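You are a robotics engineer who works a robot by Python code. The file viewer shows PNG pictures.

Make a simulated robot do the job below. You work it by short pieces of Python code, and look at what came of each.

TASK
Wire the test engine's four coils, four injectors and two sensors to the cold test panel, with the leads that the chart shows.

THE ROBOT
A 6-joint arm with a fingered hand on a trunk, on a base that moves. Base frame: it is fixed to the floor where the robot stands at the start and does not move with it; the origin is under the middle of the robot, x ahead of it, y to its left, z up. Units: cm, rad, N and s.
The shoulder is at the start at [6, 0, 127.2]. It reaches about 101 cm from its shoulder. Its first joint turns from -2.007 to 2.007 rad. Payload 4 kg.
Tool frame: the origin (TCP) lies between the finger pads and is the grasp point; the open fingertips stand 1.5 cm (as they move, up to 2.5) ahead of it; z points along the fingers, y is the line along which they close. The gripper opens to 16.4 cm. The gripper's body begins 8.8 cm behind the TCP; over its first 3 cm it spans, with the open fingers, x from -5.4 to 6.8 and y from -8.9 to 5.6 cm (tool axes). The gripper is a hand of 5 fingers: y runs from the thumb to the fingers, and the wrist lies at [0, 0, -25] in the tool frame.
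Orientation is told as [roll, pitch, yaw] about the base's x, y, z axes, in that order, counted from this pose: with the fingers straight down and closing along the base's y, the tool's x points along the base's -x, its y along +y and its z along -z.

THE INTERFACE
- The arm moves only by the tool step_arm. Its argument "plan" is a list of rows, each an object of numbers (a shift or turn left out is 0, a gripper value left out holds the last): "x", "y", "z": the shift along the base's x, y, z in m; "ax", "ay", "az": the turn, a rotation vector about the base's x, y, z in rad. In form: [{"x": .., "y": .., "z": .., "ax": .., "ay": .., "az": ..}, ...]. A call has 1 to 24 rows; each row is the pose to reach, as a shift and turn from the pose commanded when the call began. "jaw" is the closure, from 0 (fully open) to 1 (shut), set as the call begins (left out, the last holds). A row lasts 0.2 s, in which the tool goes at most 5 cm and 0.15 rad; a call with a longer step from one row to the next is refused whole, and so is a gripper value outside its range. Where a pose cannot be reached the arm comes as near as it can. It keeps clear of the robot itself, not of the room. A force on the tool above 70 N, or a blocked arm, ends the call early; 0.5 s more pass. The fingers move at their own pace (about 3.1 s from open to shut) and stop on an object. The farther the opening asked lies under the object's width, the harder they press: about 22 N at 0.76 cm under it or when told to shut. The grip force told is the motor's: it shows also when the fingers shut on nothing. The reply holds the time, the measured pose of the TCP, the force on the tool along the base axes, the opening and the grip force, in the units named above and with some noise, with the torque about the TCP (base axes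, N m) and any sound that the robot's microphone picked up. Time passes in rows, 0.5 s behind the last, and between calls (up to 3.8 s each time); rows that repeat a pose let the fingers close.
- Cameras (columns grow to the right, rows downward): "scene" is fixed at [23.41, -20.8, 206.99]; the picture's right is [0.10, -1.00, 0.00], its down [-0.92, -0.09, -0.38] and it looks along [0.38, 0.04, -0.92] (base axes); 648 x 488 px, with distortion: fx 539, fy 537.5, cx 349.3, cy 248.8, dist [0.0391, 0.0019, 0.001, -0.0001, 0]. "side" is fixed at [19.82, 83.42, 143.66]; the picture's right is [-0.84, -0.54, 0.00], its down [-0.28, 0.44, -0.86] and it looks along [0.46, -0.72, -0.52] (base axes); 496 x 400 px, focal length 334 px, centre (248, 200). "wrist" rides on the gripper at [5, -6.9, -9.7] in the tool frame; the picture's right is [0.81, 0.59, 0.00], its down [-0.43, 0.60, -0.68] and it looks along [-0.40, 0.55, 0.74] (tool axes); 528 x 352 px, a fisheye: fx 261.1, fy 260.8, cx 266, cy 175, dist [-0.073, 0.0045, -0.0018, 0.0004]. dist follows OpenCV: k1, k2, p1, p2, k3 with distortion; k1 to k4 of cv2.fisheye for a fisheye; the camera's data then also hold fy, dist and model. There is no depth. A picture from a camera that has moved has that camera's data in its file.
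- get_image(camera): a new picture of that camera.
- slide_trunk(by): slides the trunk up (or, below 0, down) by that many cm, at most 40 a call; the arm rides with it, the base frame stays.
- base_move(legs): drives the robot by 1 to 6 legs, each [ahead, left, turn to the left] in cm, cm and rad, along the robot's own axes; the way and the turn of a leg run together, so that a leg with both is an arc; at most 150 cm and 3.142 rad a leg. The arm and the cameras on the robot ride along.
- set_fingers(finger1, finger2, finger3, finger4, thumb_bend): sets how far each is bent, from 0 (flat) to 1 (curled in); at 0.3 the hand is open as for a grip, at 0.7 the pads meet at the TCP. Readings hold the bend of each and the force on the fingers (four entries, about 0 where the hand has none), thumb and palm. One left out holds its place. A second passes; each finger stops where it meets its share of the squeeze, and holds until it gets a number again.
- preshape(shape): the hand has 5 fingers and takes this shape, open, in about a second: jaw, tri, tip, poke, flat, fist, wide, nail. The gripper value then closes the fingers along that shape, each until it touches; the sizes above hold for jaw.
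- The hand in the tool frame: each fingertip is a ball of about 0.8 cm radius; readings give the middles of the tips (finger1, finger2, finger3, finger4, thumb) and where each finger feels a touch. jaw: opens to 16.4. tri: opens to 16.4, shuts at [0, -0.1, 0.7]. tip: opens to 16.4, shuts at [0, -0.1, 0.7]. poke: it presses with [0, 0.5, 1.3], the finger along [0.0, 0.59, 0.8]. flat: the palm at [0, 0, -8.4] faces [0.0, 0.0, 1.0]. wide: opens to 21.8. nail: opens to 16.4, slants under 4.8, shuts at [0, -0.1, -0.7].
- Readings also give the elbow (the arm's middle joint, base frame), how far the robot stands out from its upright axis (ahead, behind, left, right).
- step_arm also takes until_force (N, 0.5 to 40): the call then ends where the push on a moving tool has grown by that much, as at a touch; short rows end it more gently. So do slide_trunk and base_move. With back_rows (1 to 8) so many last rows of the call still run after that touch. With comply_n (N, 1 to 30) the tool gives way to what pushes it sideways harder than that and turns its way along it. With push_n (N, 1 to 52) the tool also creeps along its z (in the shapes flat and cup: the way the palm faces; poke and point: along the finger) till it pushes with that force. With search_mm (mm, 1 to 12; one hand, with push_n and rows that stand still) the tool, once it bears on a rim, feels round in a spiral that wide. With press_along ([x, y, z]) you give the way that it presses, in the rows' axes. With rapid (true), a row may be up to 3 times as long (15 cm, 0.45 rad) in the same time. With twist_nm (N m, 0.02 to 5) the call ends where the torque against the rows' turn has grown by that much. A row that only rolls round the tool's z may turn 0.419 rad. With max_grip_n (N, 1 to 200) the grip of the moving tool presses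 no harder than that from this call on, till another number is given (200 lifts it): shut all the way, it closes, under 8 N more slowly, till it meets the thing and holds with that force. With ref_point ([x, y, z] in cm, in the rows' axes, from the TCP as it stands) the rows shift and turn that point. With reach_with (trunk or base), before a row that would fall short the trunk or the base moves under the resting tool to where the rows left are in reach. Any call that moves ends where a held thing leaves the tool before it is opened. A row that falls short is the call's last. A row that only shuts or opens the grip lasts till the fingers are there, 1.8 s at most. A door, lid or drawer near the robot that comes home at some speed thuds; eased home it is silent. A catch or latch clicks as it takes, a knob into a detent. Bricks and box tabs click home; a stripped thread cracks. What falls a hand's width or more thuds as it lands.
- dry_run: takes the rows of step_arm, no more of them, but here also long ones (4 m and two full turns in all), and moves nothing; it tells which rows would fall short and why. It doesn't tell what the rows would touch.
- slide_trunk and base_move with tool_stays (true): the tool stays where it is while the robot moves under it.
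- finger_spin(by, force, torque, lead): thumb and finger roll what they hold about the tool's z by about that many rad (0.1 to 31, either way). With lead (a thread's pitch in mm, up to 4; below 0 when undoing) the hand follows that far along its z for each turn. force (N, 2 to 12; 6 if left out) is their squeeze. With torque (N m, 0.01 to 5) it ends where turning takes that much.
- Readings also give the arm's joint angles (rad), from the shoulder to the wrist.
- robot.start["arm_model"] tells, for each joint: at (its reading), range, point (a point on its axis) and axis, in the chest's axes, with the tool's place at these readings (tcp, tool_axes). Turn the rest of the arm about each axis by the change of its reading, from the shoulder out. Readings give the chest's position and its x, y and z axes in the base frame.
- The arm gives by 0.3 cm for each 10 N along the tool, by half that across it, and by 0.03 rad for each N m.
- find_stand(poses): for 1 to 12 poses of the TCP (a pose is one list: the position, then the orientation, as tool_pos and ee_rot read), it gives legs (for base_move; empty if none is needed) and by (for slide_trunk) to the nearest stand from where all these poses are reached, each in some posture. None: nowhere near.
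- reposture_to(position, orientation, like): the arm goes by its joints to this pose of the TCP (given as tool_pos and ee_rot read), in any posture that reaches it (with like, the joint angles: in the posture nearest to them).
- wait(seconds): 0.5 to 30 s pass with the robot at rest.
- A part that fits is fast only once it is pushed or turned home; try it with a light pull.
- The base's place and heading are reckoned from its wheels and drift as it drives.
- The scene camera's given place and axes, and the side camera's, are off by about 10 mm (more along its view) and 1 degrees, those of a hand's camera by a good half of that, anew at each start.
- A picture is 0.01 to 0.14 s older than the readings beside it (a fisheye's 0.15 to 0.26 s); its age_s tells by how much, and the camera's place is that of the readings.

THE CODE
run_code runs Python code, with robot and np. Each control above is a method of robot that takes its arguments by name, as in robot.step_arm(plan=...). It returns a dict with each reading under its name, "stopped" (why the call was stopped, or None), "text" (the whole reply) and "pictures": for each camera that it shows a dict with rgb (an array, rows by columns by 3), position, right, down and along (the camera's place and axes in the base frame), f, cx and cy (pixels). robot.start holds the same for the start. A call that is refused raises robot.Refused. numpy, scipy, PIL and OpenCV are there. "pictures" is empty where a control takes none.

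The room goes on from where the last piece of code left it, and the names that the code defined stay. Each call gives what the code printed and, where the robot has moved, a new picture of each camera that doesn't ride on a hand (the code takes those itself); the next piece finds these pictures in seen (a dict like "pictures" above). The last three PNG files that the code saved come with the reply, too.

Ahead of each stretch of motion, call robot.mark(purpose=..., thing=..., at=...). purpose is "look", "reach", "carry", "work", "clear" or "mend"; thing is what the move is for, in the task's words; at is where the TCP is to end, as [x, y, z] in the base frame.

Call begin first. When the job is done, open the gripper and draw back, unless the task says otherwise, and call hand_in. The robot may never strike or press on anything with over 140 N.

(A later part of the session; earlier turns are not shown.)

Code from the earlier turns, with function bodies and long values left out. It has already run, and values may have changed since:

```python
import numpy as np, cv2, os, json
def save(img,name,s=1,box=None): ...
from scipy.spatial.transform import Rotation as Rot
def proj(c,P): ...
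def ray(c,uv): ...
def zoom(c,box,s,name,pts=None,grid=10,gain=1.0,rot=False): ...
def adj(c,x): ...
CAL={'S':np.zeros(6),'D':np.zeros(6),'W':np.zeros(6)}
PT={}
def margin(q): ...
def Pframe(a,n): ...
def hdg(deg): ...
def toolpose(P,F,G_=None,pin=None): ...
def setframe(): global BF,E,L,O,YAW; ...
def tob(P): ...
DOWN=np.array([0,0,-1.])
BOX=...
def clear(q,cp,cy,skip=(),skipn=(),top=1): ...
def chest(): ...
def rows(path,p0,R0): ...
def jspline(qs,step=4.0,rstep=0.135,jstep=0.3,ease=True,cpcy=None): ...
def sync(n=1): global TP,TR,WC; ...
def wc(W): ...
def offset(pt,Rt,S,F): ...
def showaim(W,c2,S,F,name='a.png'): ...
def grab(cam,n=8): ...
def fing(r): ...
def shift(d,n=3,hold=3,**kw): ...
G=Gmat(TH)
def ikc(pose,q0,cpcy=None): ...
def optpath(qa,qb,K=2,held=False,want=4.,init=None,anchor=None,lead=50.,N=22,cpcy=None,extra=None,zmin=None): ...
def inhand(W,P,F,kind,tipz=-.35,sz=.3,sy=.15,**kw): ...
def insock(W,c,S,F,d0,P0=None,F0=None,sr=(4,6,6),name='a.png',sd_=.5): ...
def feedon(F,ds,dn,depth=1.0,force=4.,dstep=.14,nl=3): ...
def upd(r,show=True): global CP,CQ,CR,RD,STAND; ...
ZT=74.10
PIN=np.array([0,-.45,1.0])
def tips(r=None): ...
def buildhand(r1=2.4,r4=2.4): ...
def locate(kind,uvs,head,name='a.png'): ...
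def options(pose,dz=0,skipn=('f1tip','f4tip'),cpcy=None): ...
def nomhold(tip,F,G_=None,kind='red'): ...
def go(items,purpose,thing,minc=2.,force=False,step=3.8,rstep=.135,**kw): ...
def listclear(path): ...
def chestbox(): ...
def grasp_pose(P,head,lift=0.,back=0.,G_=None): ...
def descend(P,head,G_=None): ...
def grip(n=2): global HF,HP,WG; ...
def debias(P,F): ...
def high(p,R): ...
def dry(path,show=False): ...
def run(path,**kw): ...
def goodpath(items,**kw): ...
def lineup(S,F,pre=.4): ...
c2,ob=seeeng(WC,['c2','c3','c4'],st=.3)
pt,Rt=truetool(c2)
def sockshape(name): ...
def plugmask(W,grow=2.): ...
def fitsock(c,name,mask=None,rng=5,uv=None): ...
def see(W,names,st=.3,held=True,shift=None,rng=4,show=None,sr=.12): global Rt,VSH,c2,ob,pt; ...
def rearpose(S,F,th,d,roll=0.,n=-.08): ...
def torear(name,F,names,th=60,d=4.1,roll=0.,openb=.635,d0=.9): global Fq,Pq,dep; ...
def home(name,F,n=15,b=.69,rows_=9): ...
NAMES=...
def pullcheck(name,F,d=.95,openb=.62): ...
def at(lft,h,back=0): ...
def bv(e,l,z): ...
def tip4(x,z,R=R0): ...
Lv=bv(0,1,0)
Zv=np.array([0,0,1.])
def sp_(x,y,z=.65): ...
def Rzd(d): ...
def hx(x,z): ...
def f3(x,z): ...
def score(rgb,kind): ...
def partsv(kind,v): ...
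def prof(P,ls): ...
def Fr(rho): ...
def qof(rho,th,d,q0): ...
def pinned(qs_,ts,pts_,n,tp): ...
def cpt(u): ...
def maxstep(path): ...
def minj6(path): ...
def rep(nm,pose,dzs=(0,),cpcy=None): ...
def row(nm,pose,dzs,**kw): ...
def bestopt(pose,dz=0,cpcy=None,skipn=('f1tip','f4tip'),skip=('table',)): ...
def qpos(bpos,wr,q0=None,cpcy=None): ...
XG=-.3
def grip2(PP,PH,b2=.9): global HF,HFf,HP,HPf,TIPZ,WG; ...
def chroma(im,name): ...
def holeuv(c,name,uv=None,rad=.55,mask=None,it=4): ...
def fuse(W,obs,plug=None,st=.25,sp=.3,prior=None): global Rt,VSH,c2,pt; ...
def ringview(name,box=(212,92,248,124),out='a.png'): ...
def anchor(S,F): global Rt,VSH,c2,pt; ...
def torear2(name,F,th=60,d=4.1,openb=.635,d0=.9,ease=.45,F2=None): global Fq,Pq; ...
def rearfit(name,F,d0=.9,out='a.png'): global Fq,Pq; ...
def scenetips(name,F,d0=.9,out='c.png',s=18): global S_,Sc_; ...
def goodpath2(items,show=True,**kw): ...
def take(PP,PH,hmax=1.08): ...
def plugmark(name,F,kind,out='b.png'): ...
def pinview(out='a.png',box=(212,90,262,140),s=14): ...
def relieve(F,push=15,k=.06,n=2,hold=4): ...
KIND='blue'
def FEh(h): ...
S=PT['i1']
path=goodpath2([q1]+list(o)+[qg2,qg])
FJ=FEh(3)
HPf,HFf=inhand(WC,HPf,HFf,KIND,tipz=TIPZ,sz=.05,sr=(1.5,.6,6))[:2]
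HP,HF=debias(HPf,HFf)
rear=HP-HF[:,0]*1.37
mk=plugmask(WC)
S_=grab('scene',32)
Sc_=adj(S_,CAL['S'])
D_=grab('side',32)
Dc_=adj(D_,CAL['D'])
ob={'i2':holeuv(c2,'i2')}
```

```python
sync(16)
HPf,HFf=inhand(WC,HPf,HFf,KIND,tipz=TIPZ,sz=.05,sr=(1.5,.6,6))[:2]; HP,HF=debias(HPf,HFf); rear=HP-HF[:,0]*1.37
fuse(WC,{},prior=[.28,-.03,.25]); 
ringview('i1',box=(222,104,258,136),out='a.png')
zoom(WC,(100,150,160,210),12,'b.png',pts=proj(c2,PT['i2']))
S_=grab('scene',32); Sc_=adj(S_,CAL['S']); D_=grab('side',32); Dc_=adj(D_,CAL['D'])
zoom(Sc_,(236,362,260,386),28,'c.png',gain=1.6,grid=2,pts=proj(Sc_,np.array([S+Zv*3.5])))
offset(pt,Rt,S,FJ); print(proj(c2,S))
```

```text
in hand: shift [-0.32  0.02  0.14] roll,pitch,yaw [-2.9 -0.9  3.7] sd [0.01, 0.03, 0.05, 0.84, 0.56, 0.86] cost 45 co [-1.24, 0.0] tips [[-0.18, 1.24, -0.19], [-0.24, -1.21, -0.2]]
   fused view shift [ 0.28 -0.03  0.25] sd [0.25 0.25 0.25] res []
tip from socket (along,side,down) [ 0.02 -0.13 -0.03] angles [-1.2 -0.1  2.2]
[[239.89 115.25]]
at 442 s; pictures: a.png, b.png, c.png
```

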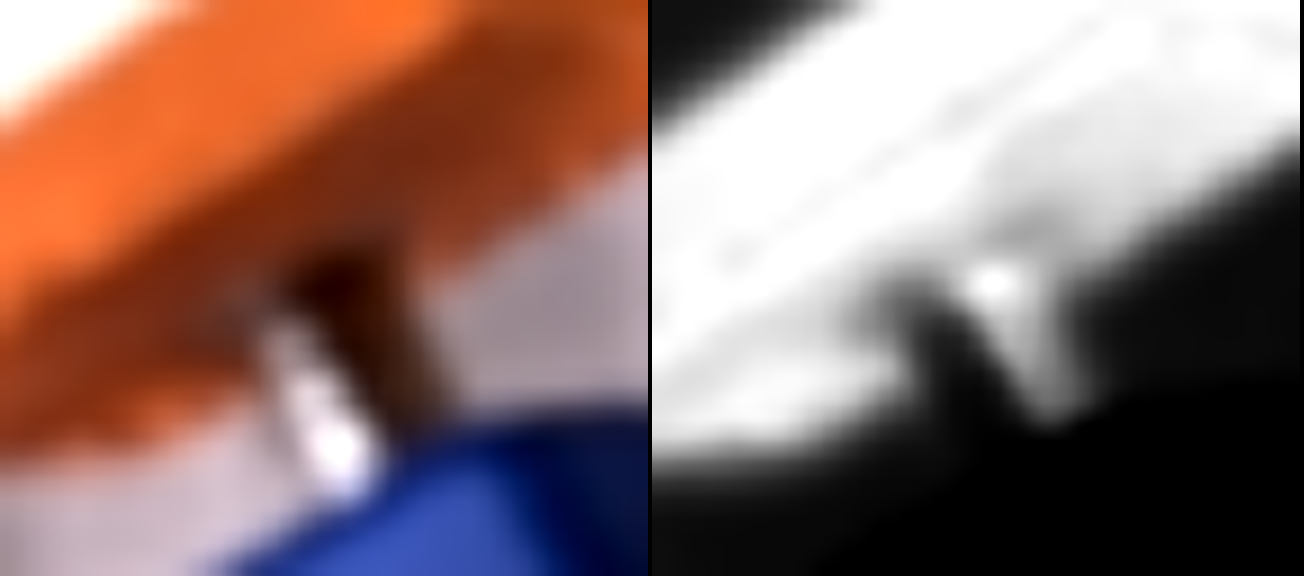

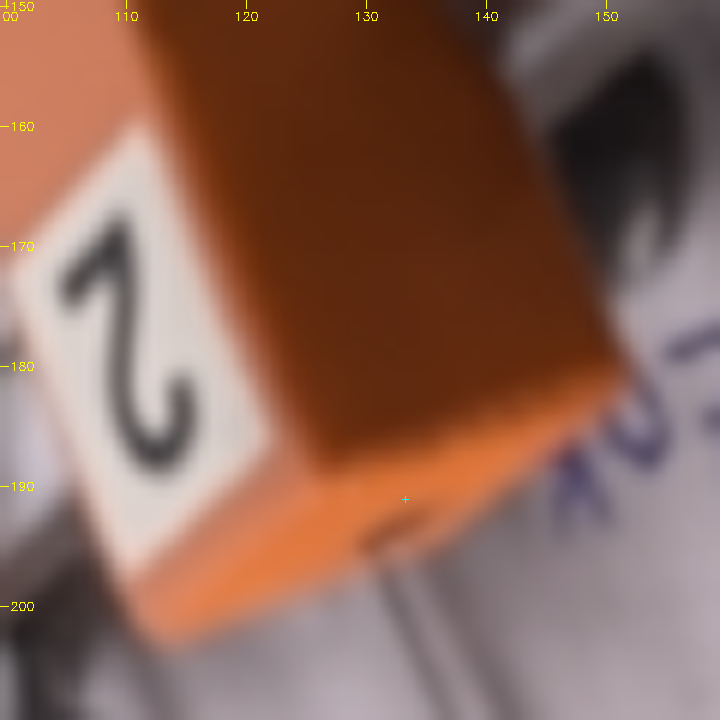

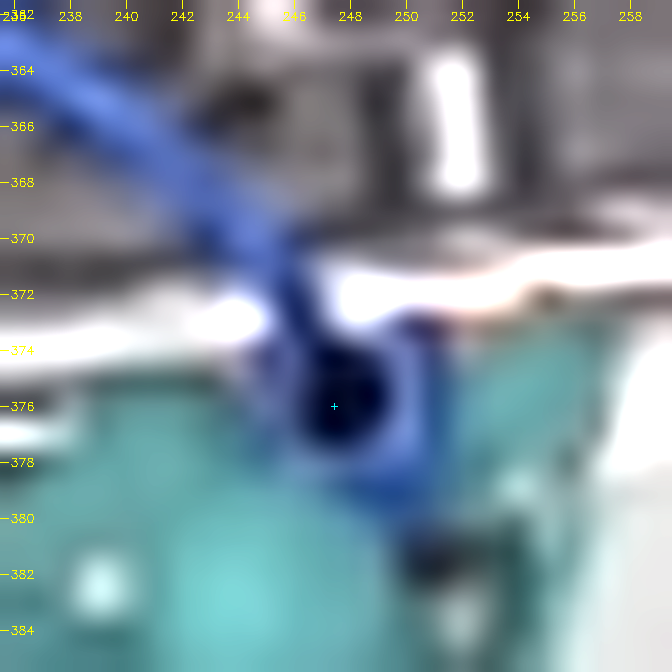

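```python
r=shift(DOWN*.85+FJ[:,1]*.06,n=5,hold=2); sync(10); pinview()
HPf,HFf=inhand(WC,HPf,HFf,KIND,tipz=TIPZ,sz=.05,sr=(1.5,.6,6))[:2]; HP,HF=debias(HPf,HFf)
```

```text
t=443.9 q [1.6  1.57 1.96 1.81 0.99 2.63] stop:  ['touch: [[0.73, 0.18, 0.18], -, -, [-0.68, 0.16, 0.31], -]']
   bend 0.71 0.71 f1 [1.22 0.16 0.48] f4 [-1.2   0.24  0.58] forces [8.3, 0.1, 0.1, 8.4, 0.0, 0.0] F bench [-2.2 -0.   7.6]
   bench [-37.24  15.19  87.41]
in hand: shift [-0.27  0.03  0.19] roll,pitch,yaw [-3.2 -0.6 -0.5] sd [0.01, 0.03, 0.05, 0.9, 0.56, 0.98] cost 110 co [-1.16, 0.0] tips [[-0.54, 1.2, -0.19], [-0.53, -1.22, -0.2]]
at 444 s; pictures: scene, side, a.png
```

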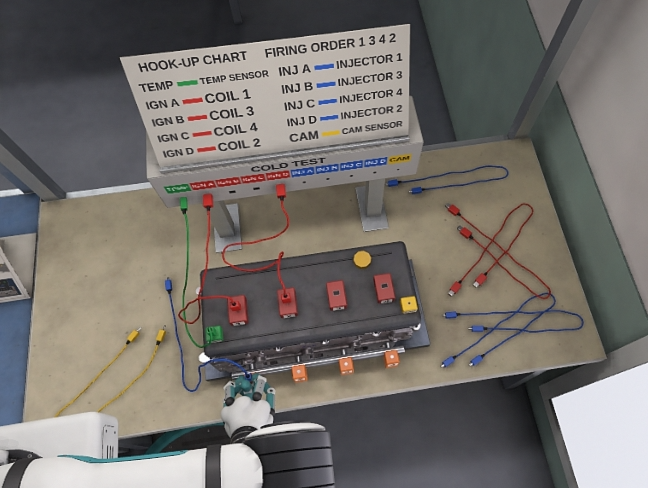

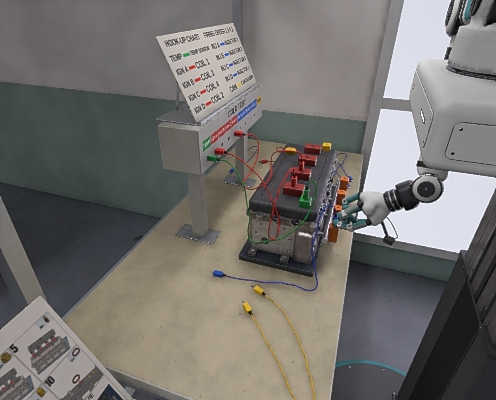

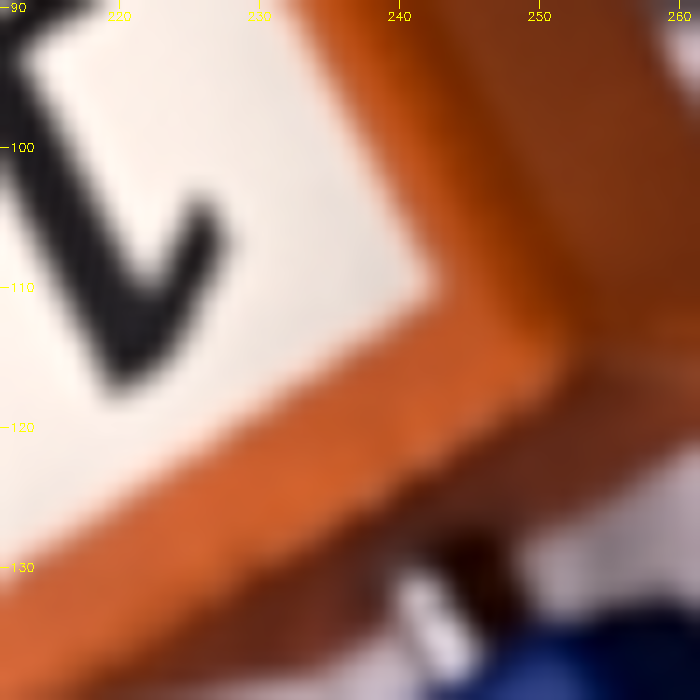

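```python
NAMES.setdefault('i1','injector 1'); print(NAMES)
fuse(WC,{},prior=[.28,-.03,.07]); print(proj(c2,S),proj(c2,PT['i2']))
ringview('i1',box=(226,112,262,144),out='a.png'); zoom(WC,(110,165,170,215),12,'b.png',pts=proj(c2,PT['i2']))
```

```text
{'TEMP': 'TEMP', 'CAM': 'CAM', 'temp': 'the temp sensor', 'cam': 'the cam sensor', 'IGNA': 'IGN A', 'IGNB': 'IGN B', 'IGNC': 'IGN C', 'IGND': 'IGN D', 'INJA': 'INJ A', 'INJB': 'INJ B', 'INJC': 'INJ C', 'INJD': 'INJ D', 'c1': 'coil 1', 'c2': 'coil 2', 'c3': 'coil 3', 'c4': 'coil 4', 'i1': 'injector 1', 'i2': 'injector 2', 'i3': 'injector 3', 'i4': 'injector 4'}
   fused view shift [ 0.28 -0.03  0.07] sd [0.25 0.25 0.25] res []
[[244.18 128.87]] [[136.2  201.14]]
at 444 s; pictures: a.png, b.png
```

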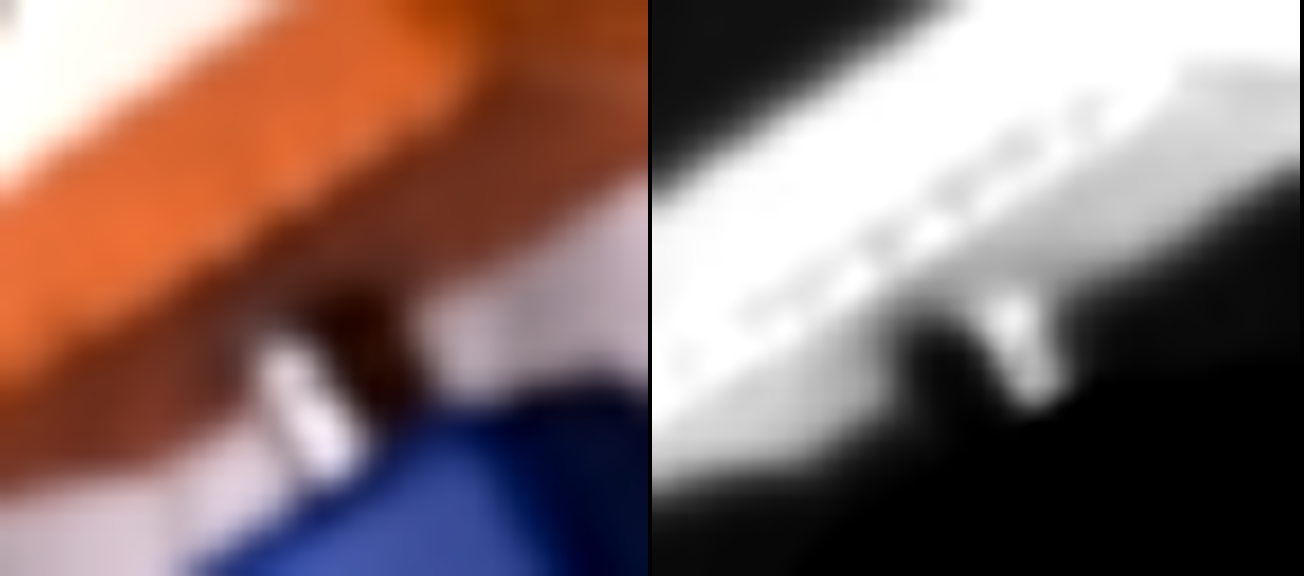

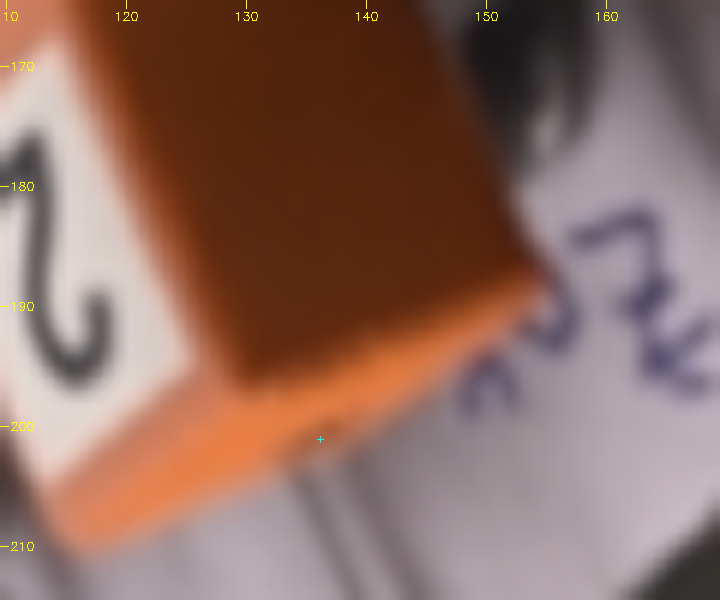

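```python
fuse(WC,{'i1':np.array([243.5,129.2]),'i2':np.array([135.9,200.9])},st=.1)
r=torear2('i1',FJ,openb=.645,d=4.05,d0=.4)
v=rearfit('i1',FJ,d0=.4); save(WC['rgb'],'c.png',2)
```

```text
fused view shift [0.26 0.02 0.09] sd [0.04 0.03 0.02] res [-0.1 -0.5  0.3  0.7]
t=444.4 q [1.6  1.56 1.97 1.81 0.99 2.63] stop:  ['touch: [[0.64, 0.14, 0.23], -, -, [-0.75, -0.01, 0.38], -]']
   bend 0.7 0.7 f1 [1.23 0.13 0.57] f4 [-1.18  0.02  0.59] forces [8.4, 0.0, 0.0, 8.1, 0.1, 0.1] F bench [-0.7 -0.6  2.8]
   bench [-37.26  15.2   87.68]
t=445.5 q [1.6  1.57 1.97 1.81 0.99 2.63] stop:  
   bend 0.65 0.64 f1 [ 1.86 -0.44  0.8 ] f4 [-1.99 -0.68  0.88] forces [0.0, 0.1, 0.0, 0.0, 0.0, 0.0] F bench [-0.3  0.   0.6]
   fused view shift [0.26 0.02 0.09] sd [0.1 0.1 0.1] res []
rows 4 margin 0.36 dq 0.12 q end [1.26 1.27 2.21 2.27 0.68 2.61] min clear [(1.5, 'i1', 'f1tip', 0), (2.4, 'i1', 'f1tip', 1)] end (3.1, 'i1', 'f1tip', 3)
t=446.8 q [1.27 1.27 2.21 2.26 0.69 2.61] stop:  
   err [ 0.08 -0.11  0.03] [ 0.17 -0.35 -0.07] bench [-36.74  15.13  90.45]
   bend 0.64 0.64 f1 [ 1.85 -0.58  1.02] f4 [-1.92 -0.55  0.95] forces [0.1, 0.0, 0.0, 0.0, 0.0, 0.0] F bench [ 0.2 -0.8 -0.4]
   fused view shift [0.26 0.02 0.09] sd [0.1 0.1 0.1] res []
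   plug from nominal [-0.11  0.02 -0.07] angles [-3.35, 2.24, 0.64] cost 27 closed tips from the plug's back [-0.88 -0.14  0.09]
at 447 s; pictures: scene, side, a.png, c.png
```

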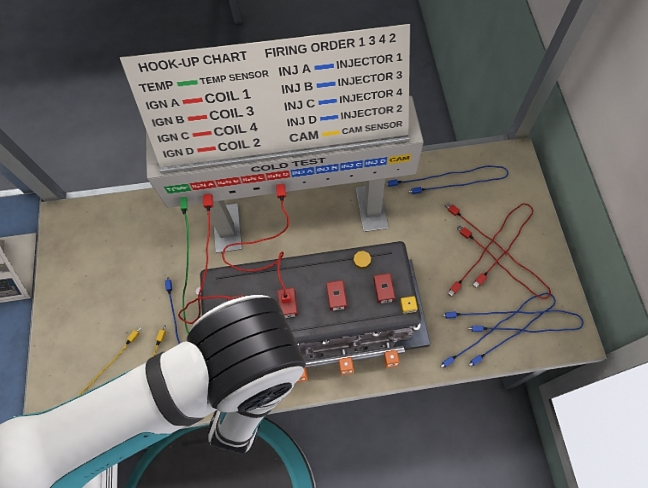

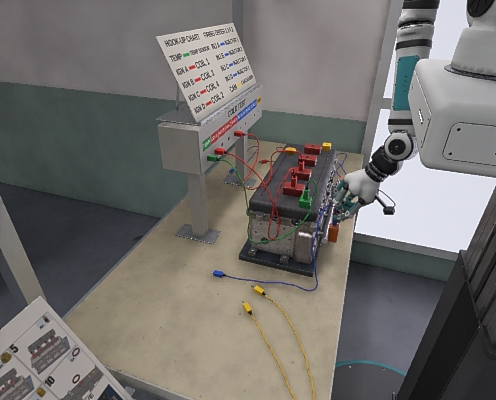

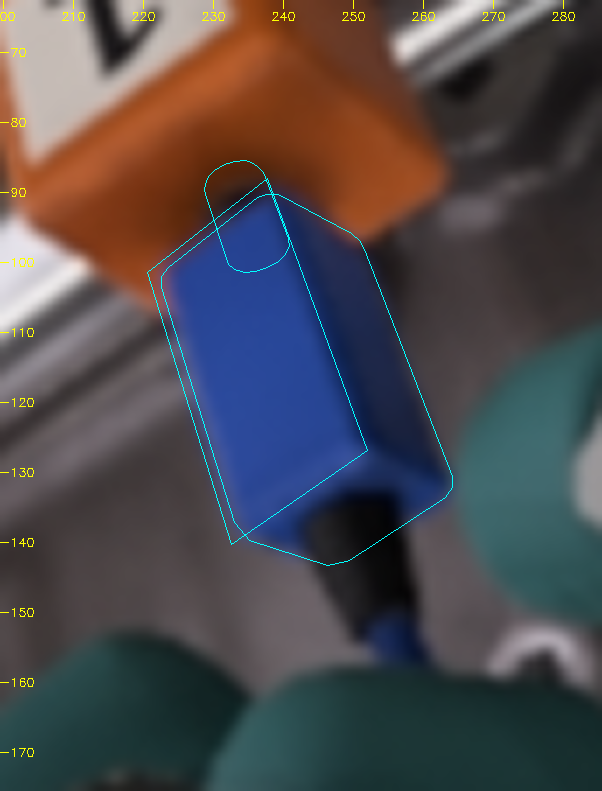

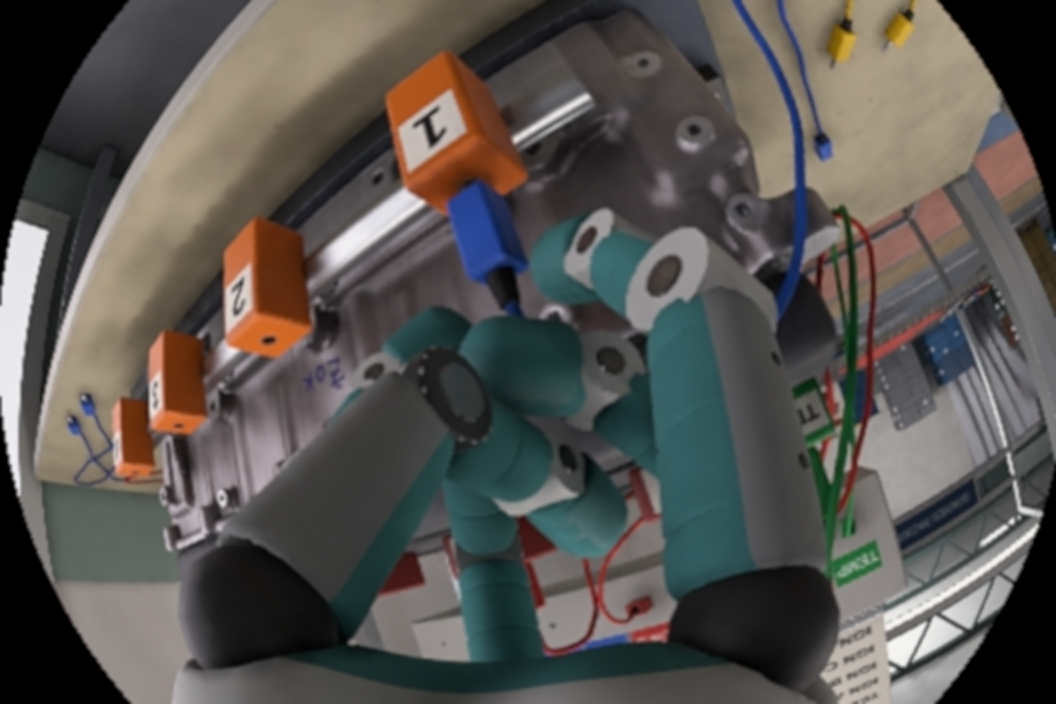

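```python
ok=home('i1',FJ,n=17,b=.705); print(ok); save(WC['rgb'],'c.png',2); pinview(box=(205,75,275,145),s=10)
```

```text
t=448.1 q [1.27 1.27 2.21 2.26 0.69 2.61] stop:  ['touch: [[0.29, -0.3, 1.0], -, -, [-0.32, -0.25, 1.04], -]']
   bend 0.69 0.69 f1 [ 0.98 -0.16  1.01] f4 [-0.85 -0.21  1.06] forces [2.6, 0.0, 0.1, 2.8, 0.1, 0.0] F bench [-0.3 -0.2  0.3]
t=450.0 q [1.27 1.3  2.18 2.26 0.69 2.6 ] stop:  ['touch: [[0.64, -0.21, 1.28], -, -, [-0.38, -0.78, 1.34], -]', 'heard: snap']
   bend 0.69 0.7 f1 [1.   0.05 0.99] f4 [-0.66 -0.6   0.99] forces [13.2, 0.0, 0.0, 6.4, 0.0, 0.0] F bench [-0.  -0.1  8.8]
   end force [-9.8 -0.9  0.1]
True
at 450 s; pictures: scene, side, c.png, a.png
```

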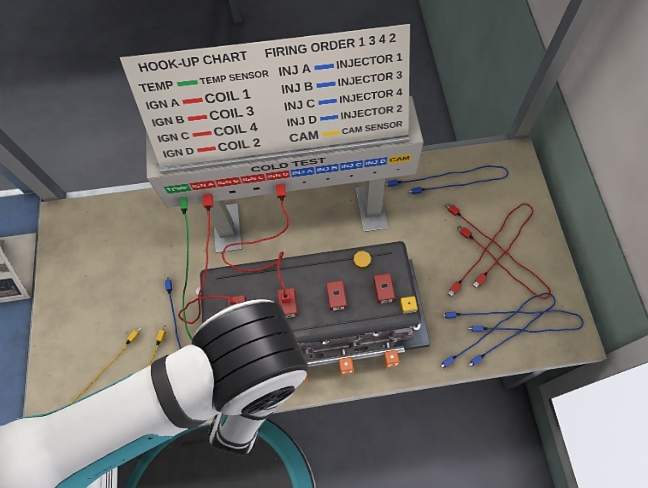

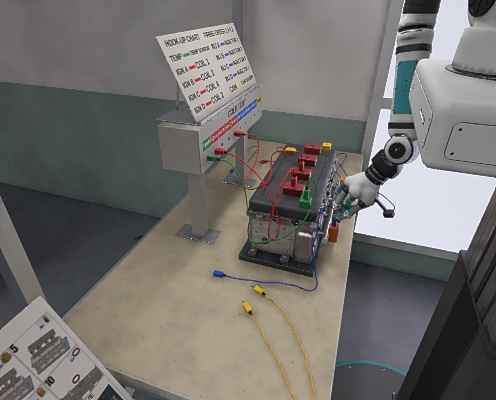

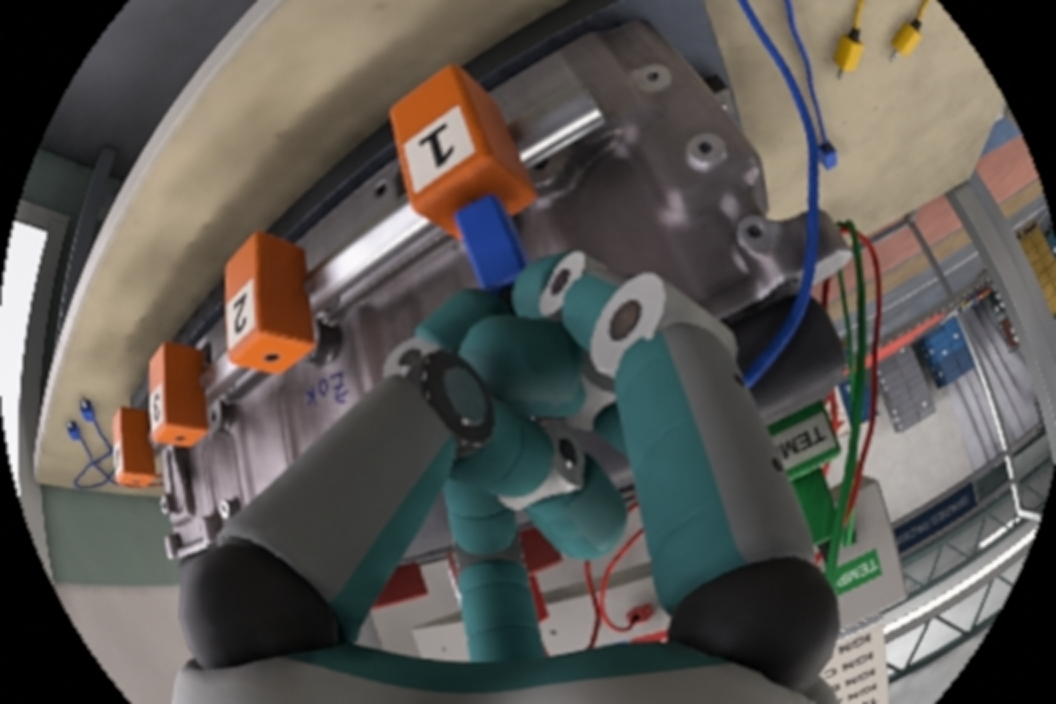

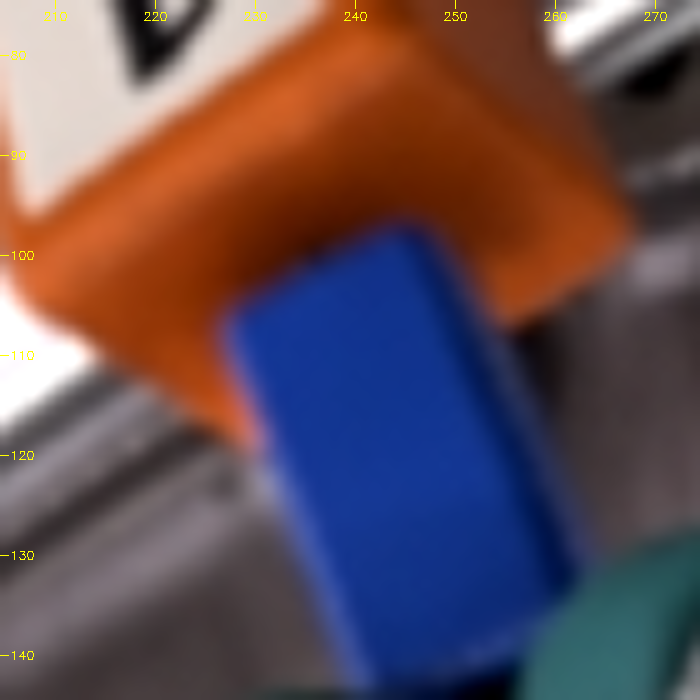

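```python
Wp=pullcheck('i1',FJ,d=.95); save(WC['rgb'],'c.png',2)
S_=grab('scene',16); Sc_=adj(S_,CAL['S']); D_=grab('side',16); Dc_=adj(D_,CAL['D'])
PP,PH=locate('blue',{'S':(169,285),'D':(217.5,273.5)},-5,'a.png'); PP[2]=ZT+.65
zoom(Dc_,(190,160,370,320),5,'b.png')
for dz in (0,-15): print([(o[0],o[1],o[2]) for o in bestopt(grasp_pose(PP,PH,0,0),dz)])
```

```text
t=451.7 q [1.27 1.28 2.2  2.26 0.69 2.61] stop: stopped in row 5: the held thing left the tool; the commanded pose is now t ['touch: [[0.33, -0.27, 1.25], -, -, -, -]']
   bend 0.7 0.69 f1 [ 0.79 -0.22  1.07] f4 [-0.88 -0.33  1.02] forces [0.3, 0.1, 0.0, 0.1, 0.0, 0.0] F bench [-0.9  0.7  0.3]
   bench [-36.74  14.95  90.12]
   pull -0.3 N
t=452.7 q [1.27 1.28 2.2  2.26 0.69 2.61] stop:  
   bend 0.63 0.62 f1 [ 2.11 -0.7   0.96] f4 [-2.28 -0.75  1.01] forces [0.0, 0.1, 0.1, 0.0, 0.0, 0.1] F bench [-0.   0.1  0. ]
plug bench [-7.46 35.61 74.95] head (bench) 4.3 res 0.16
[(-0.11, [0.12, 1.7, 1.55, 2.97, 0.71, -0.03], (-1.7, 'loop1', 'wrist')), (-0.11, [0.12, 1.7, 1.55, -0.17, -0.71, 3.11], (-1.8, 'loop1', 'wrist'))]
[(-0.11, [0.12, 1.27, 1.98, 2.97, 0.72, -0.03], (-1.7, 'loop1', 'wrist')), (-0.11, [0.12, 1.27, 1.98, -0.17, -0.72, 3.11], (-1.8, 'loop1', 'wrist'))]
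at 453 s; pictures: scene, side, c.png, a.png, b.png
```

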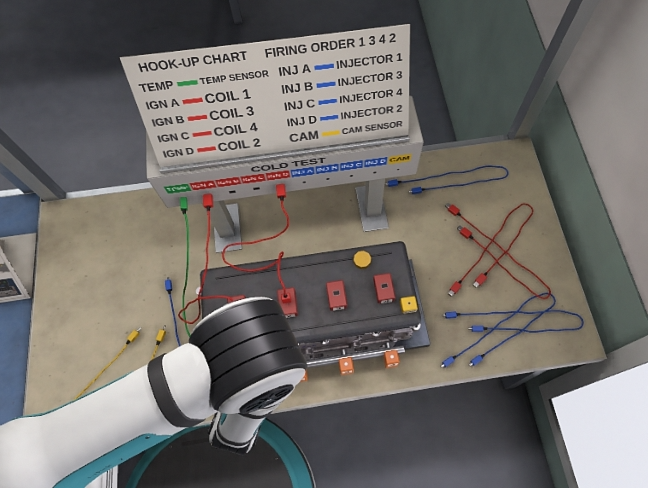

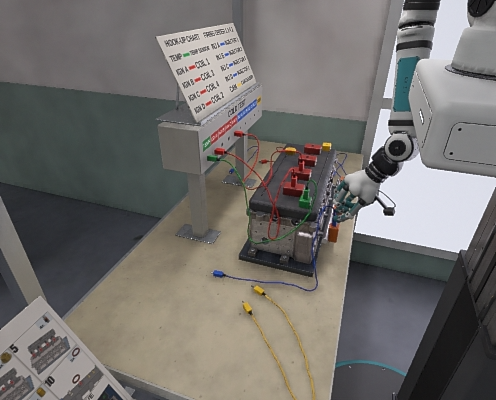

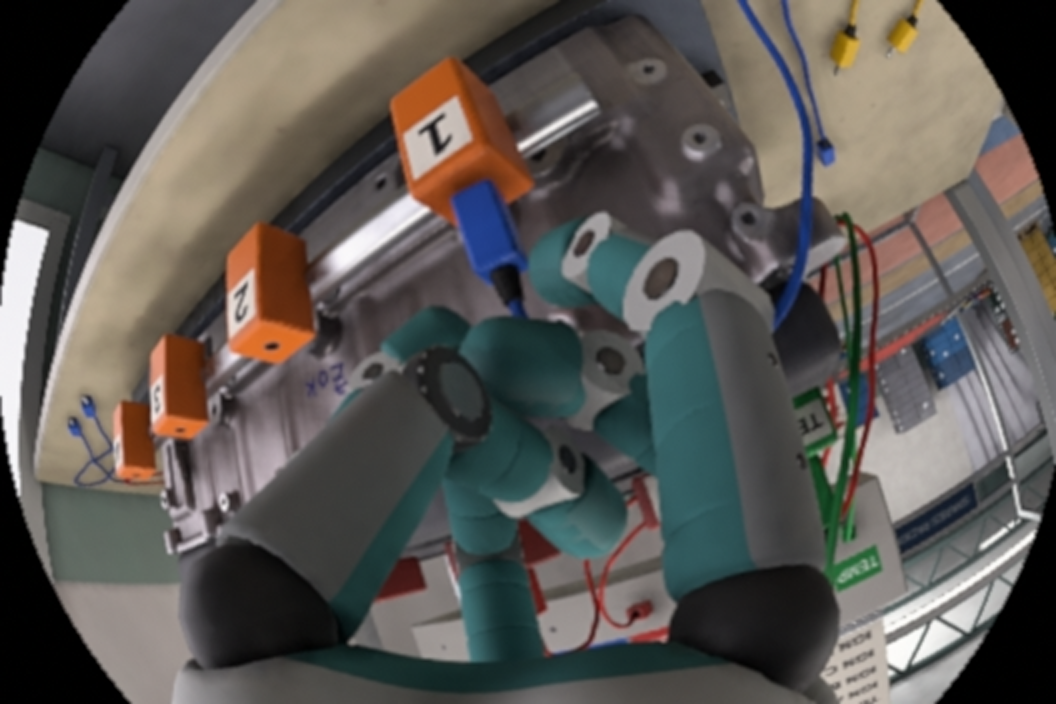

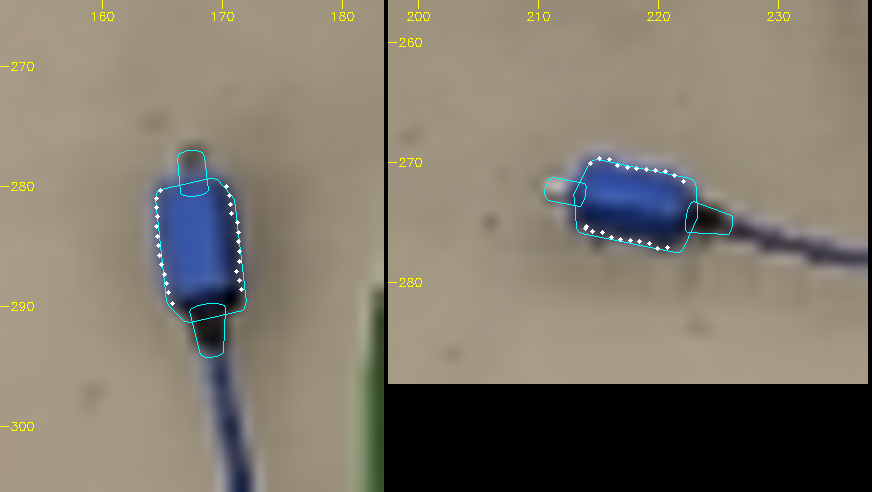

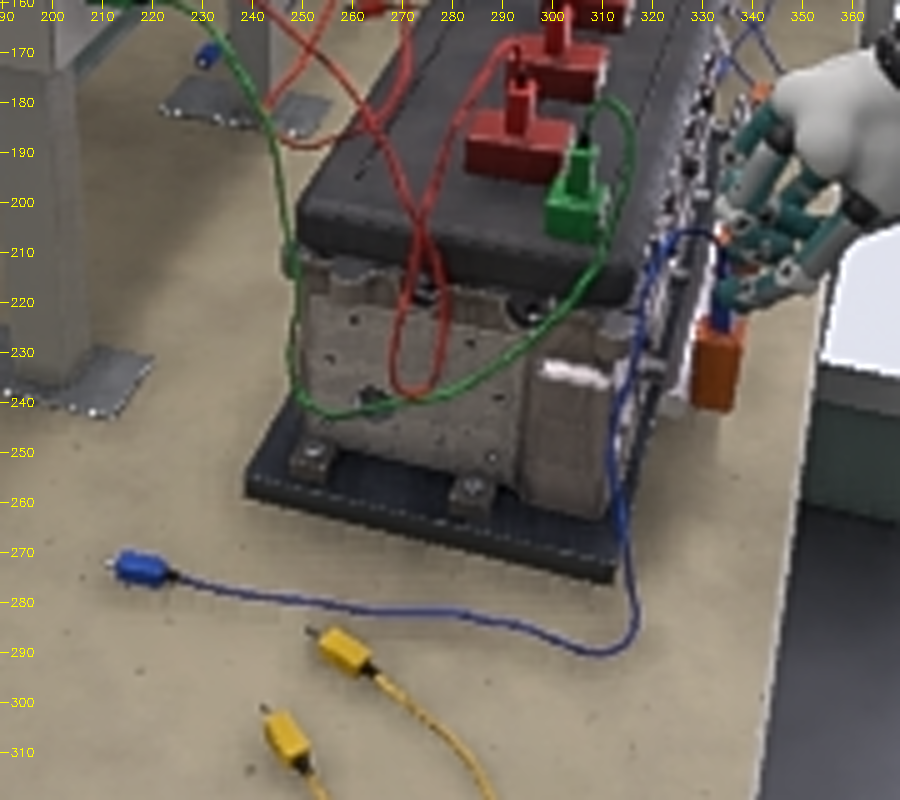

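```python
def dens(p,step=1.):
    p=np.array(p,float); d=np.r_[0,np.cumsum(np.linalg.norm(np.diff(p,axis=0),axis=1))]; t=np.arange(0,d[-1],step); return np.c_[[np.interp(t,d,p[:,i]) for i in range(p.shape[1])]].T
def cord3d(ps,pd,ca=None,cb=None):
    ca=ca or Sc_; cb=cb or Dc_; A=dens(ps); B=dens(pd)
    def rays(c,U):
        r=[ray(c,u) for u in U]; r=np.array([x[1] if isinstance(x,tuple) else x for x in r]).reshape(len(U),3); return r/np.linalg.norm(r,axis=1)[:,None]
    ra,rb=rays(ca,A),rays(cb,B); w=np.array(cb['position'])-np.array(ca['position'])
    N=np.cross(ra[:,None],rb[None]); C=np.abs((N@w)/np.linalg.norm(N,axis=2))**2
    D=np.full((len(A)+1,len(B)+1),1e9); D[0,0]=0
    for i in range(len(A)):
        for j in range(len(B)): D[i+1,j+1]=C[i,j]+min(D[i,j],D[i,j+1]+.004,D[i+1,j]+.004)
    i,j=len(A),len(B); out=[]
    while i>0 and j>0:
        t=np.linalg.lstsq(np.c_[ra[i-1],-rb[j-1]],w,rcond=None)[0]; out.append((np.array(ca['position'])+t[0]*ra[i-1]+np.array(cb['position'])+t[1]*rb[j-1])/2)
        k=np.argmin([D[i-1,j-1],D[i-1,j]+.004,D[i,j-1]+.004]); i,j=[(i-1,j-1),(i-1,j),(i,j-1)][k]
    P=np.array(out[::-1]); from scipy.ndimage import gaussian_filter1d
    P=gaussian_filter1d(P,3,axis=0,mode='nearest'); return tob(dens(P,2.))
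def setcord(name,P=None,r=.3):
    for k in [k for k in BOX if k.startswith(name+'~')]: del BOX[k]
    if P is None: return
    for i in range(0,len(P)-1): BOX['%s~%d'%(name,i)]=(np.minimum(P[i],P[i+1])-r,np.maximum(P[i],P[i+1])+r)
Gc=cord3d([(184,212),(186.5,225),(187.5,245),(187,265),(185,285),(183,298),(183,312),(185,328),(189,338),(196,345),(202,347),(209,343),(211,335),(209,328)],[(219,160),(228,164),(237,173),(243,186),(246,200),(247.5,215),(248.5,232),(250,239),(256,242.5),(268,241),(281,237),(293,229),(304,218),(311,208),(315,194),(315,184),(311,180),(307,183),(306,188)])
Rc=cord3d([(208,211),(207.5,240),(206.5,262),(202,280),(199,298),(199,312),(196,320),(191,322.5),(183,320),(178.5,314.5),(183,307),(191,301),(199,298),(212,296.5),(225,297),(232,300)],[(225,153),(238,158),(250,168),(262,182),(271,196),(276,210),(278.5,225),(277,235),(273,239),(269,236),(268.5,226),(273,206),(279,190),(286,174),(291,168),(293,171)])
print(Gc.round(1).tolist(),len(Gc)); print(Rc.round(1).tolist(),len(Rc))
```

```text
[[-3.6, 23.1, 104.7], [-5.5, 23.0, 104.1], [-7.2, 23.2, 103.1], [-8.8, 23.5, 101.9], [-9.9, 23.9, 100.3], [-10.9, 24.5, 98.6], [-11.7, 25.0, 96.9], [-12.3, 25.6, 95.1], [-12.8, 26.3, 93.2], [-13.2, 26.9, 91.4], [-13.6, 27.5, 89.5], [-14.0, 28.2, 87.7], [-14.5, 28.9, 85.9], [-15.9, 29.4, 84.7], [-17.9, 29.5, 84.8], [-19.7, 29.2, 85.4], [-21.5, 28.9, 86.3], [-23.2, 28.5, 87.2], [-24.7, 27.8, 88.4], [-26.1, 27.1, 89.6], [-27.3, 26.2, 90.9], [-28.4, 25.3, 92.3], [-29.3, 24.3, 93.8], [-29.9, 23.0, 95.2], [-30.1, 21.8, 96.7], [-30.2, 20.9, 98.5], [-29.8, 20.2, 100.3], [-28.2, 20.1, 100.9]] 28
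[[-3.8, 18.3, 104.6], [-5.7, 18.4, 104.3], [-7.6, 18.7, 103.8], [-9.4, 19.0, 102.9], [-11.1, 19.4, 102.0], [-12.7, 19.9, 100.9], [-14.3, 20.5, 99.8], [-15.8, 21.3, 98.7], [-17.2, 22.0, 97.5], [-18.5, 22.7, 96.2], [-19.5, 23.4, 94.6], [-20.4, 23.9, 92.9], [-21.1, 24.4, 91.1], [-21.7, 25.2, 89.4], [-22.0, 26.4, 87.8], [-21.6, 27.7, 86.4], [-20.8, 29.1, 87.1], [-20.2, 29.1, 88.9], [-19.9, 28.3, 90.7], [-20.0, 27.4, 92.5], [-20.1, 26.3, 94.2], [-20.3, 25.2, 95.9], [-20.7, 24.4, 97.6], [-21.1, 23.3, 99.2], [-21.5, 22.2, 100.9], [-21.9, 20.7, 102.1], [-22.1, 18.8, 102.5], [-22.5, 16.9, 102.4]] 28
at 453 s; pictures: none, as the robot has not moved
```

```python
for k in ('loop1','loop1b','loopG','loopG2','CTEMP','CIGNA'): BOX.pop(k,None)
setcord('green',Gc); setcord('red1',Rc)
def gp2(P,head,roll=0,lift=0,back=0):
    F=Pframe(hdg(head),DOWN); Q=np.array([P[0],P[1],ZT+.82+lift])+(XG-back)*F[:,0]
    return toolpose(Q,F@Rot.from_euler('x',roll,degrees=True).as_matrix(),None,PIN)
for dh,ro in ((0,0),(5,0),(8,0),(12,0),(0,4),(0,-4),(0,7),(0,-7),(-8,0),(-12,0)):
    print(dh,ro,[(o[0],o[1][3:],o[2]) for o in bestopt(gp2(PP,PH+dh,ro),0)])
```

```text
0 0 [(-0.11, [2.97, 0.71, -0.03], (0.3, 'green~12', 'lobe')), (-0.11, [-0.17, -0.71, 3.11], (0.3, 'green~12', 'lobe'))]
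5 0 [(0.0, [2.86, 0.7, -0.05], (-0.3, 'red1~17', 'hous')), (-0.09, [-0.28, -0.7, 3.1], (-0.3, 'red1~17', 'hous'))]
8 0 [(0.07, [2.79, 0.69, -0.05], (-0.9, 'red1~17', 'hous')), (-0.09, [-0.35, -0.69, 3.09], (-0.9, 'red1~17', 'hous'))]
12 0 [(0.17, [2.69, 0.68, -0.06], (-1.8, 'red1~17', 'hous')), (-0.08, [-0.45, -0.68, 3.08], (-1.8, 'red1~17', 'hous'))]
0 4 [(0.02, [2.84, 0.71, 0.07], (-0.4, 'red1~17', 'hous')), (-0.07, [-0.3, -0.71, -3.07], (-0.4, 'red1~17', 'hous'))]
0 -4 [(-0.01, [-0.05, -0.72, 3.01], (1.1, 'green~12', 'lobe')), (-0.23, [3.09, 0.72, -0.13], (1.0, 'green~12', 'lobe'))]
0 7 [(0.11, [2.75, 0.7, 0.15], (-1.3, 'red1~17', 'hous')), (0.01, [-0.39, -0.7, -2.99], (-1.3, 'red1~17', 'hous'))]
0 -7 [(0.06, [0.04, -0.73, 2.94], (1.5, 'green~12', 'kn')), (-0.23, [-3.1, 0.73, -0.2], (1.5, 'green~12', 'kn'))]
-8 0 [(-0.14, [0.01, -0.72, -3.14], (1.0, 'green~12', 'kn')), (-0.27, [-3.13, 0.72, 0.0], (1.0, 'green~12', 'kn'))]
-12 0 [(-0.12, [0.1, -0.72, -3.12], (1.3, 'green~12', 'kn')), (-0.18, [-3.05, 0.72, 0.02], (1.3, 'green~12', 'kn'))]
at 453 s; pictures: none, as the robot has not moved
```

```python
setcord('blue1',dens([(-36.3,15.3,89),(-35.5,16.5,92),(-34,19,92.5),(-33.5,22,89),(-34,25,83),(-35.5,28.5,77)],2.))
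def Groll(ro): return G@Rot.from_euler('x',-ro,degrees=True).as_matrix()
RO=-8
q1=ikc((TP-E*4.5+Zv*2.5,TR),CQ)
qg=ikc(grasp_pose(PP,PH,4,2,Groll(RO))[0:2],[0.1,1.7,1.55,.07,-.73,2.92]); pg=grasp_pose(PP,PH,8,3,Groll(RO)); qg2=ikc((pg[0]+Lv*3.5,pg[1]),qg)
print(q1,qg2,qg)
w1=qpos([-39,32,95],[1.6,.25,2.7],q1); w2=qpos([-24,42,90],[.75,-.3,2.8],qg2); print(w1,w2)
o=optpath(q1,qg2,2,False,4.,init=[w1,w2]); print(o)
path=goodpath2([q1]+list(o)+[qg2,qg]); listclear(path)
```

```text
[1.44 1.22 2.27 2.15 0.65 2.54] [-0.07  1.49  1.87  0.15 -0.83  2.96] [ 0.04  1.6   1.73  0.06 -0.81  2.92]
[0.68 1.08 2.35 1.6  0.25 2.7 ] [-0.26  1.18  2.13  0.75 -0.3   2.8 ]
   opt cost 9.4, 2 s
[array([0.83, 1.16, 2.28, 1.83, 0.01, 2.9 ]), array([-0.17,  1.24,  2.17,  0.95, -0.29,  2.96])]
rows 32 margin -0.02 dq 0.25 q end [ 0.04  1.6   1.73  0.06 -0.81  2.92] min clear [(0.8, 'Pi1', 'f1tip', 0), (1.5, 'green~12', 'f1pp', 31)] end (1.5, 'green~12', 'f1pp', 31)
   dry: would fall short: row 22, 23, 24 (row 22: joint 6 at its end (1 is at the shoulder); short by 2.9 cm and 6.126 rad; another posture of the arm reaches the last pose; with reach_with the robot looks for a place from which the rows are in reach)
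fingertips at the last pose, as now bent (base frame): [[63.6, 25.9, 79.8], [61.7, 27.4, 82.5], [61.3, 28.3, 82.2], [62.3, 30.0, 79.2], [57.5, 26.3, 81.4]]
   way [[-38, 15, 91], [-42, 19, 92], [-44, 24, 91], [-44, 26, 92], [-42, 28, 92], [-39, 31, 91], [-36, 34, 90], [-32, 37, 89], [-26, 36, 87], [-17, 37, 86], [-11, 37, 81]] min|j6| 0.017 dry False
Traceback (most recent call last):
  File "code281", line 9, in <module>
    path=goodpath2([q1]+list(o)+[qg2,qg]); listclear(path)
                                           ~~~~~~~~~^^^^^^
  File "code123", line 4, in listclear
    for i,(p,R) in enumerate(path):
                   ~~~~~~~~~^^^^^^
TypeError: 'NoneType' object is not iterable
at 453 s; pictures: scene, side
```

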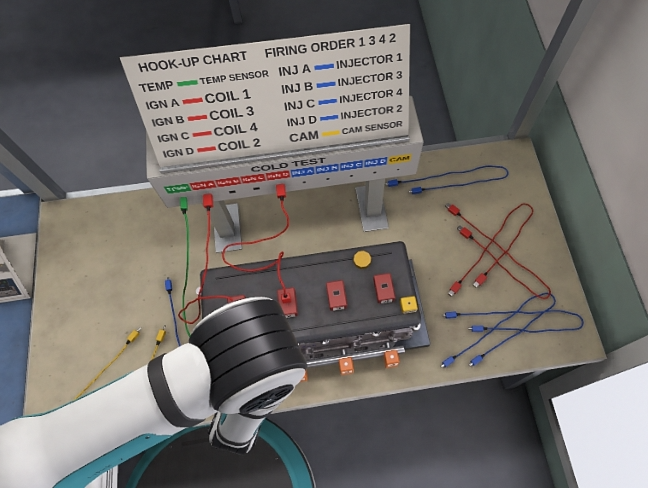

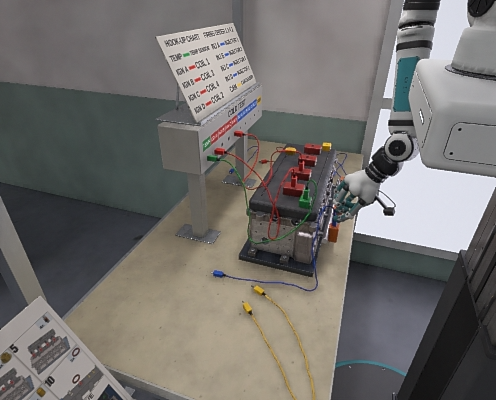

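```python
pg=grasp_pose(PP,PH,8,3,Groll(RO-4)); qg2=ikc((pg[0]+Lv*3,pg[1]),qg)
w1=qpos([-42,30,93],[1.7,.2,2.55],q1); w2=qpos([-28,41,90],[.95,-.38,2.6],qg2); print(w1,w2,qg2)
path=goodpath2([q1,w1,w2,qg2,qg])
if path: listclear(path)
```

```text
[0.81 1.15 2.33 1.7  0.2  2.55] [-0.35  1.2   2.18  0.95 -0.38  2.6 ] [-0.1   1.49  1.86  0.25 -0.85  2.87]
rows 35 margin 0.08 dq 0.32 q end [ 0.04  1.6   1.73  0.06 -0.81  2.92] min clear [(1.0, 'Pi1', 'f1tip', 0), (1.5, 'green~12', 'f1pp', 34)] end (1.5, 'green~12', 'f1pp', 34)
   dry: would fall short: row 20, 21, 22, 23, 24 (row 20: joint 6 at its end (1 is at the shoulder); short by 2.9 cm and 5.812 rad; another posture of the arm reaches the last pose; with reach_with the robot looks for a place from which the rows are in reach)
fingertips at the last pose, as now bent (base frame): [[63.6, 25.9, 79.8], [61.7, 27.4, 82.5], [61.3, 28.3, 82.2], [62.3, 30.0, 79.2], [57.5, 26.3,
   way [[-39, 15, 91], [-41, 20, 93], [-41, 25, 93], [-41, 29, 93], [-42, 31, 93], [-42, 32, 92], [-40, 34, 92], [-38, 37, 91], [-35, 39, 91], [-29, 41, 90], [-18, 40, 88], [-11, 37, 81]] min|j6| 0.009 dry False
at 453 s; pictures: scene, side
```

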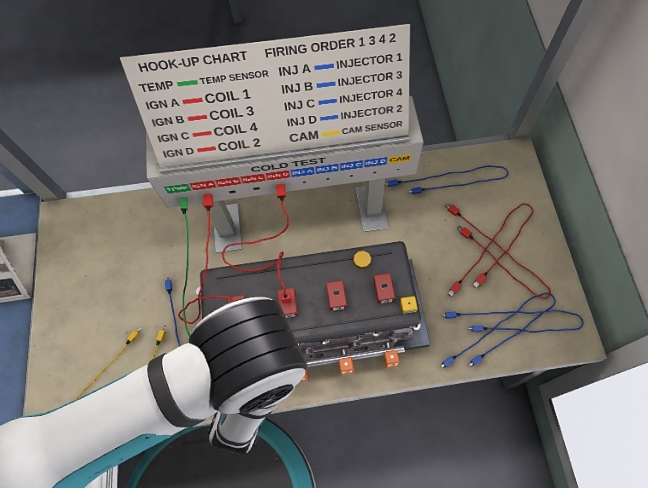

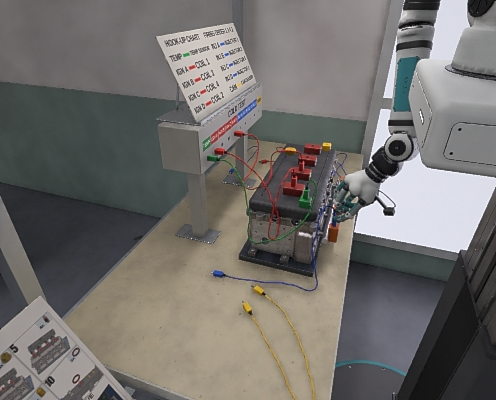

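```python
import time
def pathstats(qs,step=4.0,rstep=.135,held=False,skipn=(),sub=1,cut=(2,2)):
    path,Q=jspline(qs,step=step,rstep=rstep); cp,cy=chest()
    cl=[clear(q,cp,cy,skipn=skipn) for q in Q[cut[0]:len(Q)-cut[1]:sub]]
    return len(Q),min(cl),min(margin(q).min() for q in Q),np.abs(Q[:,4]).min()
def dry2(path):
    """dry run of the exact rows of the first call, and of a thinned whole"""
    t=robot.dry_run(plan=rows(path[:24],TP,TR))['text']; return t.startswith('every row is in reach'),t[:200]
rng=np.random.default_rng(0); res=[]; t0=time.time()
while time.time()-t0<60:
    e1,l1,z1=rng.uniform(-44,-34),rng.uniform(28,42),rng.uniform(88,98); a=rng.uniform(.2,.4); q5=rng.uniform(.9,2.0); q7=rng.uniform(2.1,2.6)
    w1=qpos([e1,l1,z1],[q5+.08,a,q7],q1); w2=qpos([e1+rng.uniform(2,14),l1+rng.uniform(0,10),z1+rng.uniform(-6,0)],[q5-.08,-a,q7+.03],qg2)
    if min(margin(w1).min(),margin(w2).min())<.05: continue
    n,cl,m,j=pathstats([CQ,q1,w1,w2,qg2,qg],sub=2,cut=(2,3)); res.append((n+max(0,3-cl[0])*4,n,cl,m,j,w1,w2))
res.sort(key=lambda x:x[0]); print(len(res))
for r_ in res[:6]: print(r_)
```

```text
378
(32.4, 32, (2.9, 'Pi1', 'f4tip'), np.float64(0.08072442381642109), np.float64(0.009221734085347003), array([0.28, 1.12, 2.41, 1.82, 0.2 , 2.41]), array([-0.52,  1.14,  2.12,  1.66, -0.2 ,  2.44]))
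(32.4, 32, (2.9, 'Pi1', 'f4tip'), np.float64(0.08072442381642109), np.float64(0.0071573546098136695), array([0.88, 1.12, 2.35, 1.57, 0.28, 2.48]), array([-0.36,  1.24,  2.18,  1.41, -0.28,  2.51]))
(32.8, 32, (2.8, 'blue1~2', 'f4tip'), np.float64(0.08072442381642109), np.float64(0.009867782695209475), array([0.35, 1.03, 2.47, 2.  , 0.28, 2.44]), array([-0.42,  1.09,  2.19,  1.84, -0.28,  2.47]))
(33, 33, (3.2, 'chest', 'fore'), np.float64(0.08072442381642109), np.float64(0.016136366837573204), array([1.  , 1.36, 2.31, 1.97, 0.39, 2.58]), array([-0.5 ,  1.3 ,  2.1 ,  1.81, -0.39,  2.61]))
(33, 33, (3.1, 'Pi1', 'f4tip'), np.float64(0.08072442381642109), np.float64(0.019214146188061935), array([0.74, 1.18, 2.35, 1.88, 0.29, 2.19]), array([-0.38,  1.28,  2.02,  1.72, -0.29,  2.22]))
(33, 33, (3.1, 'Pi1', 'f4tip'), np.float64(0.08072442381642109), np.float64(0.00043138200399588187), array([0.81, 1.28, 2.32, 1.92, 0.31, 2.19]), array([-0.43,  1.26,  2.15,  1.76, -0.31,  2.22]))
at 453 s; pictures: none, as the robot has not moved
```

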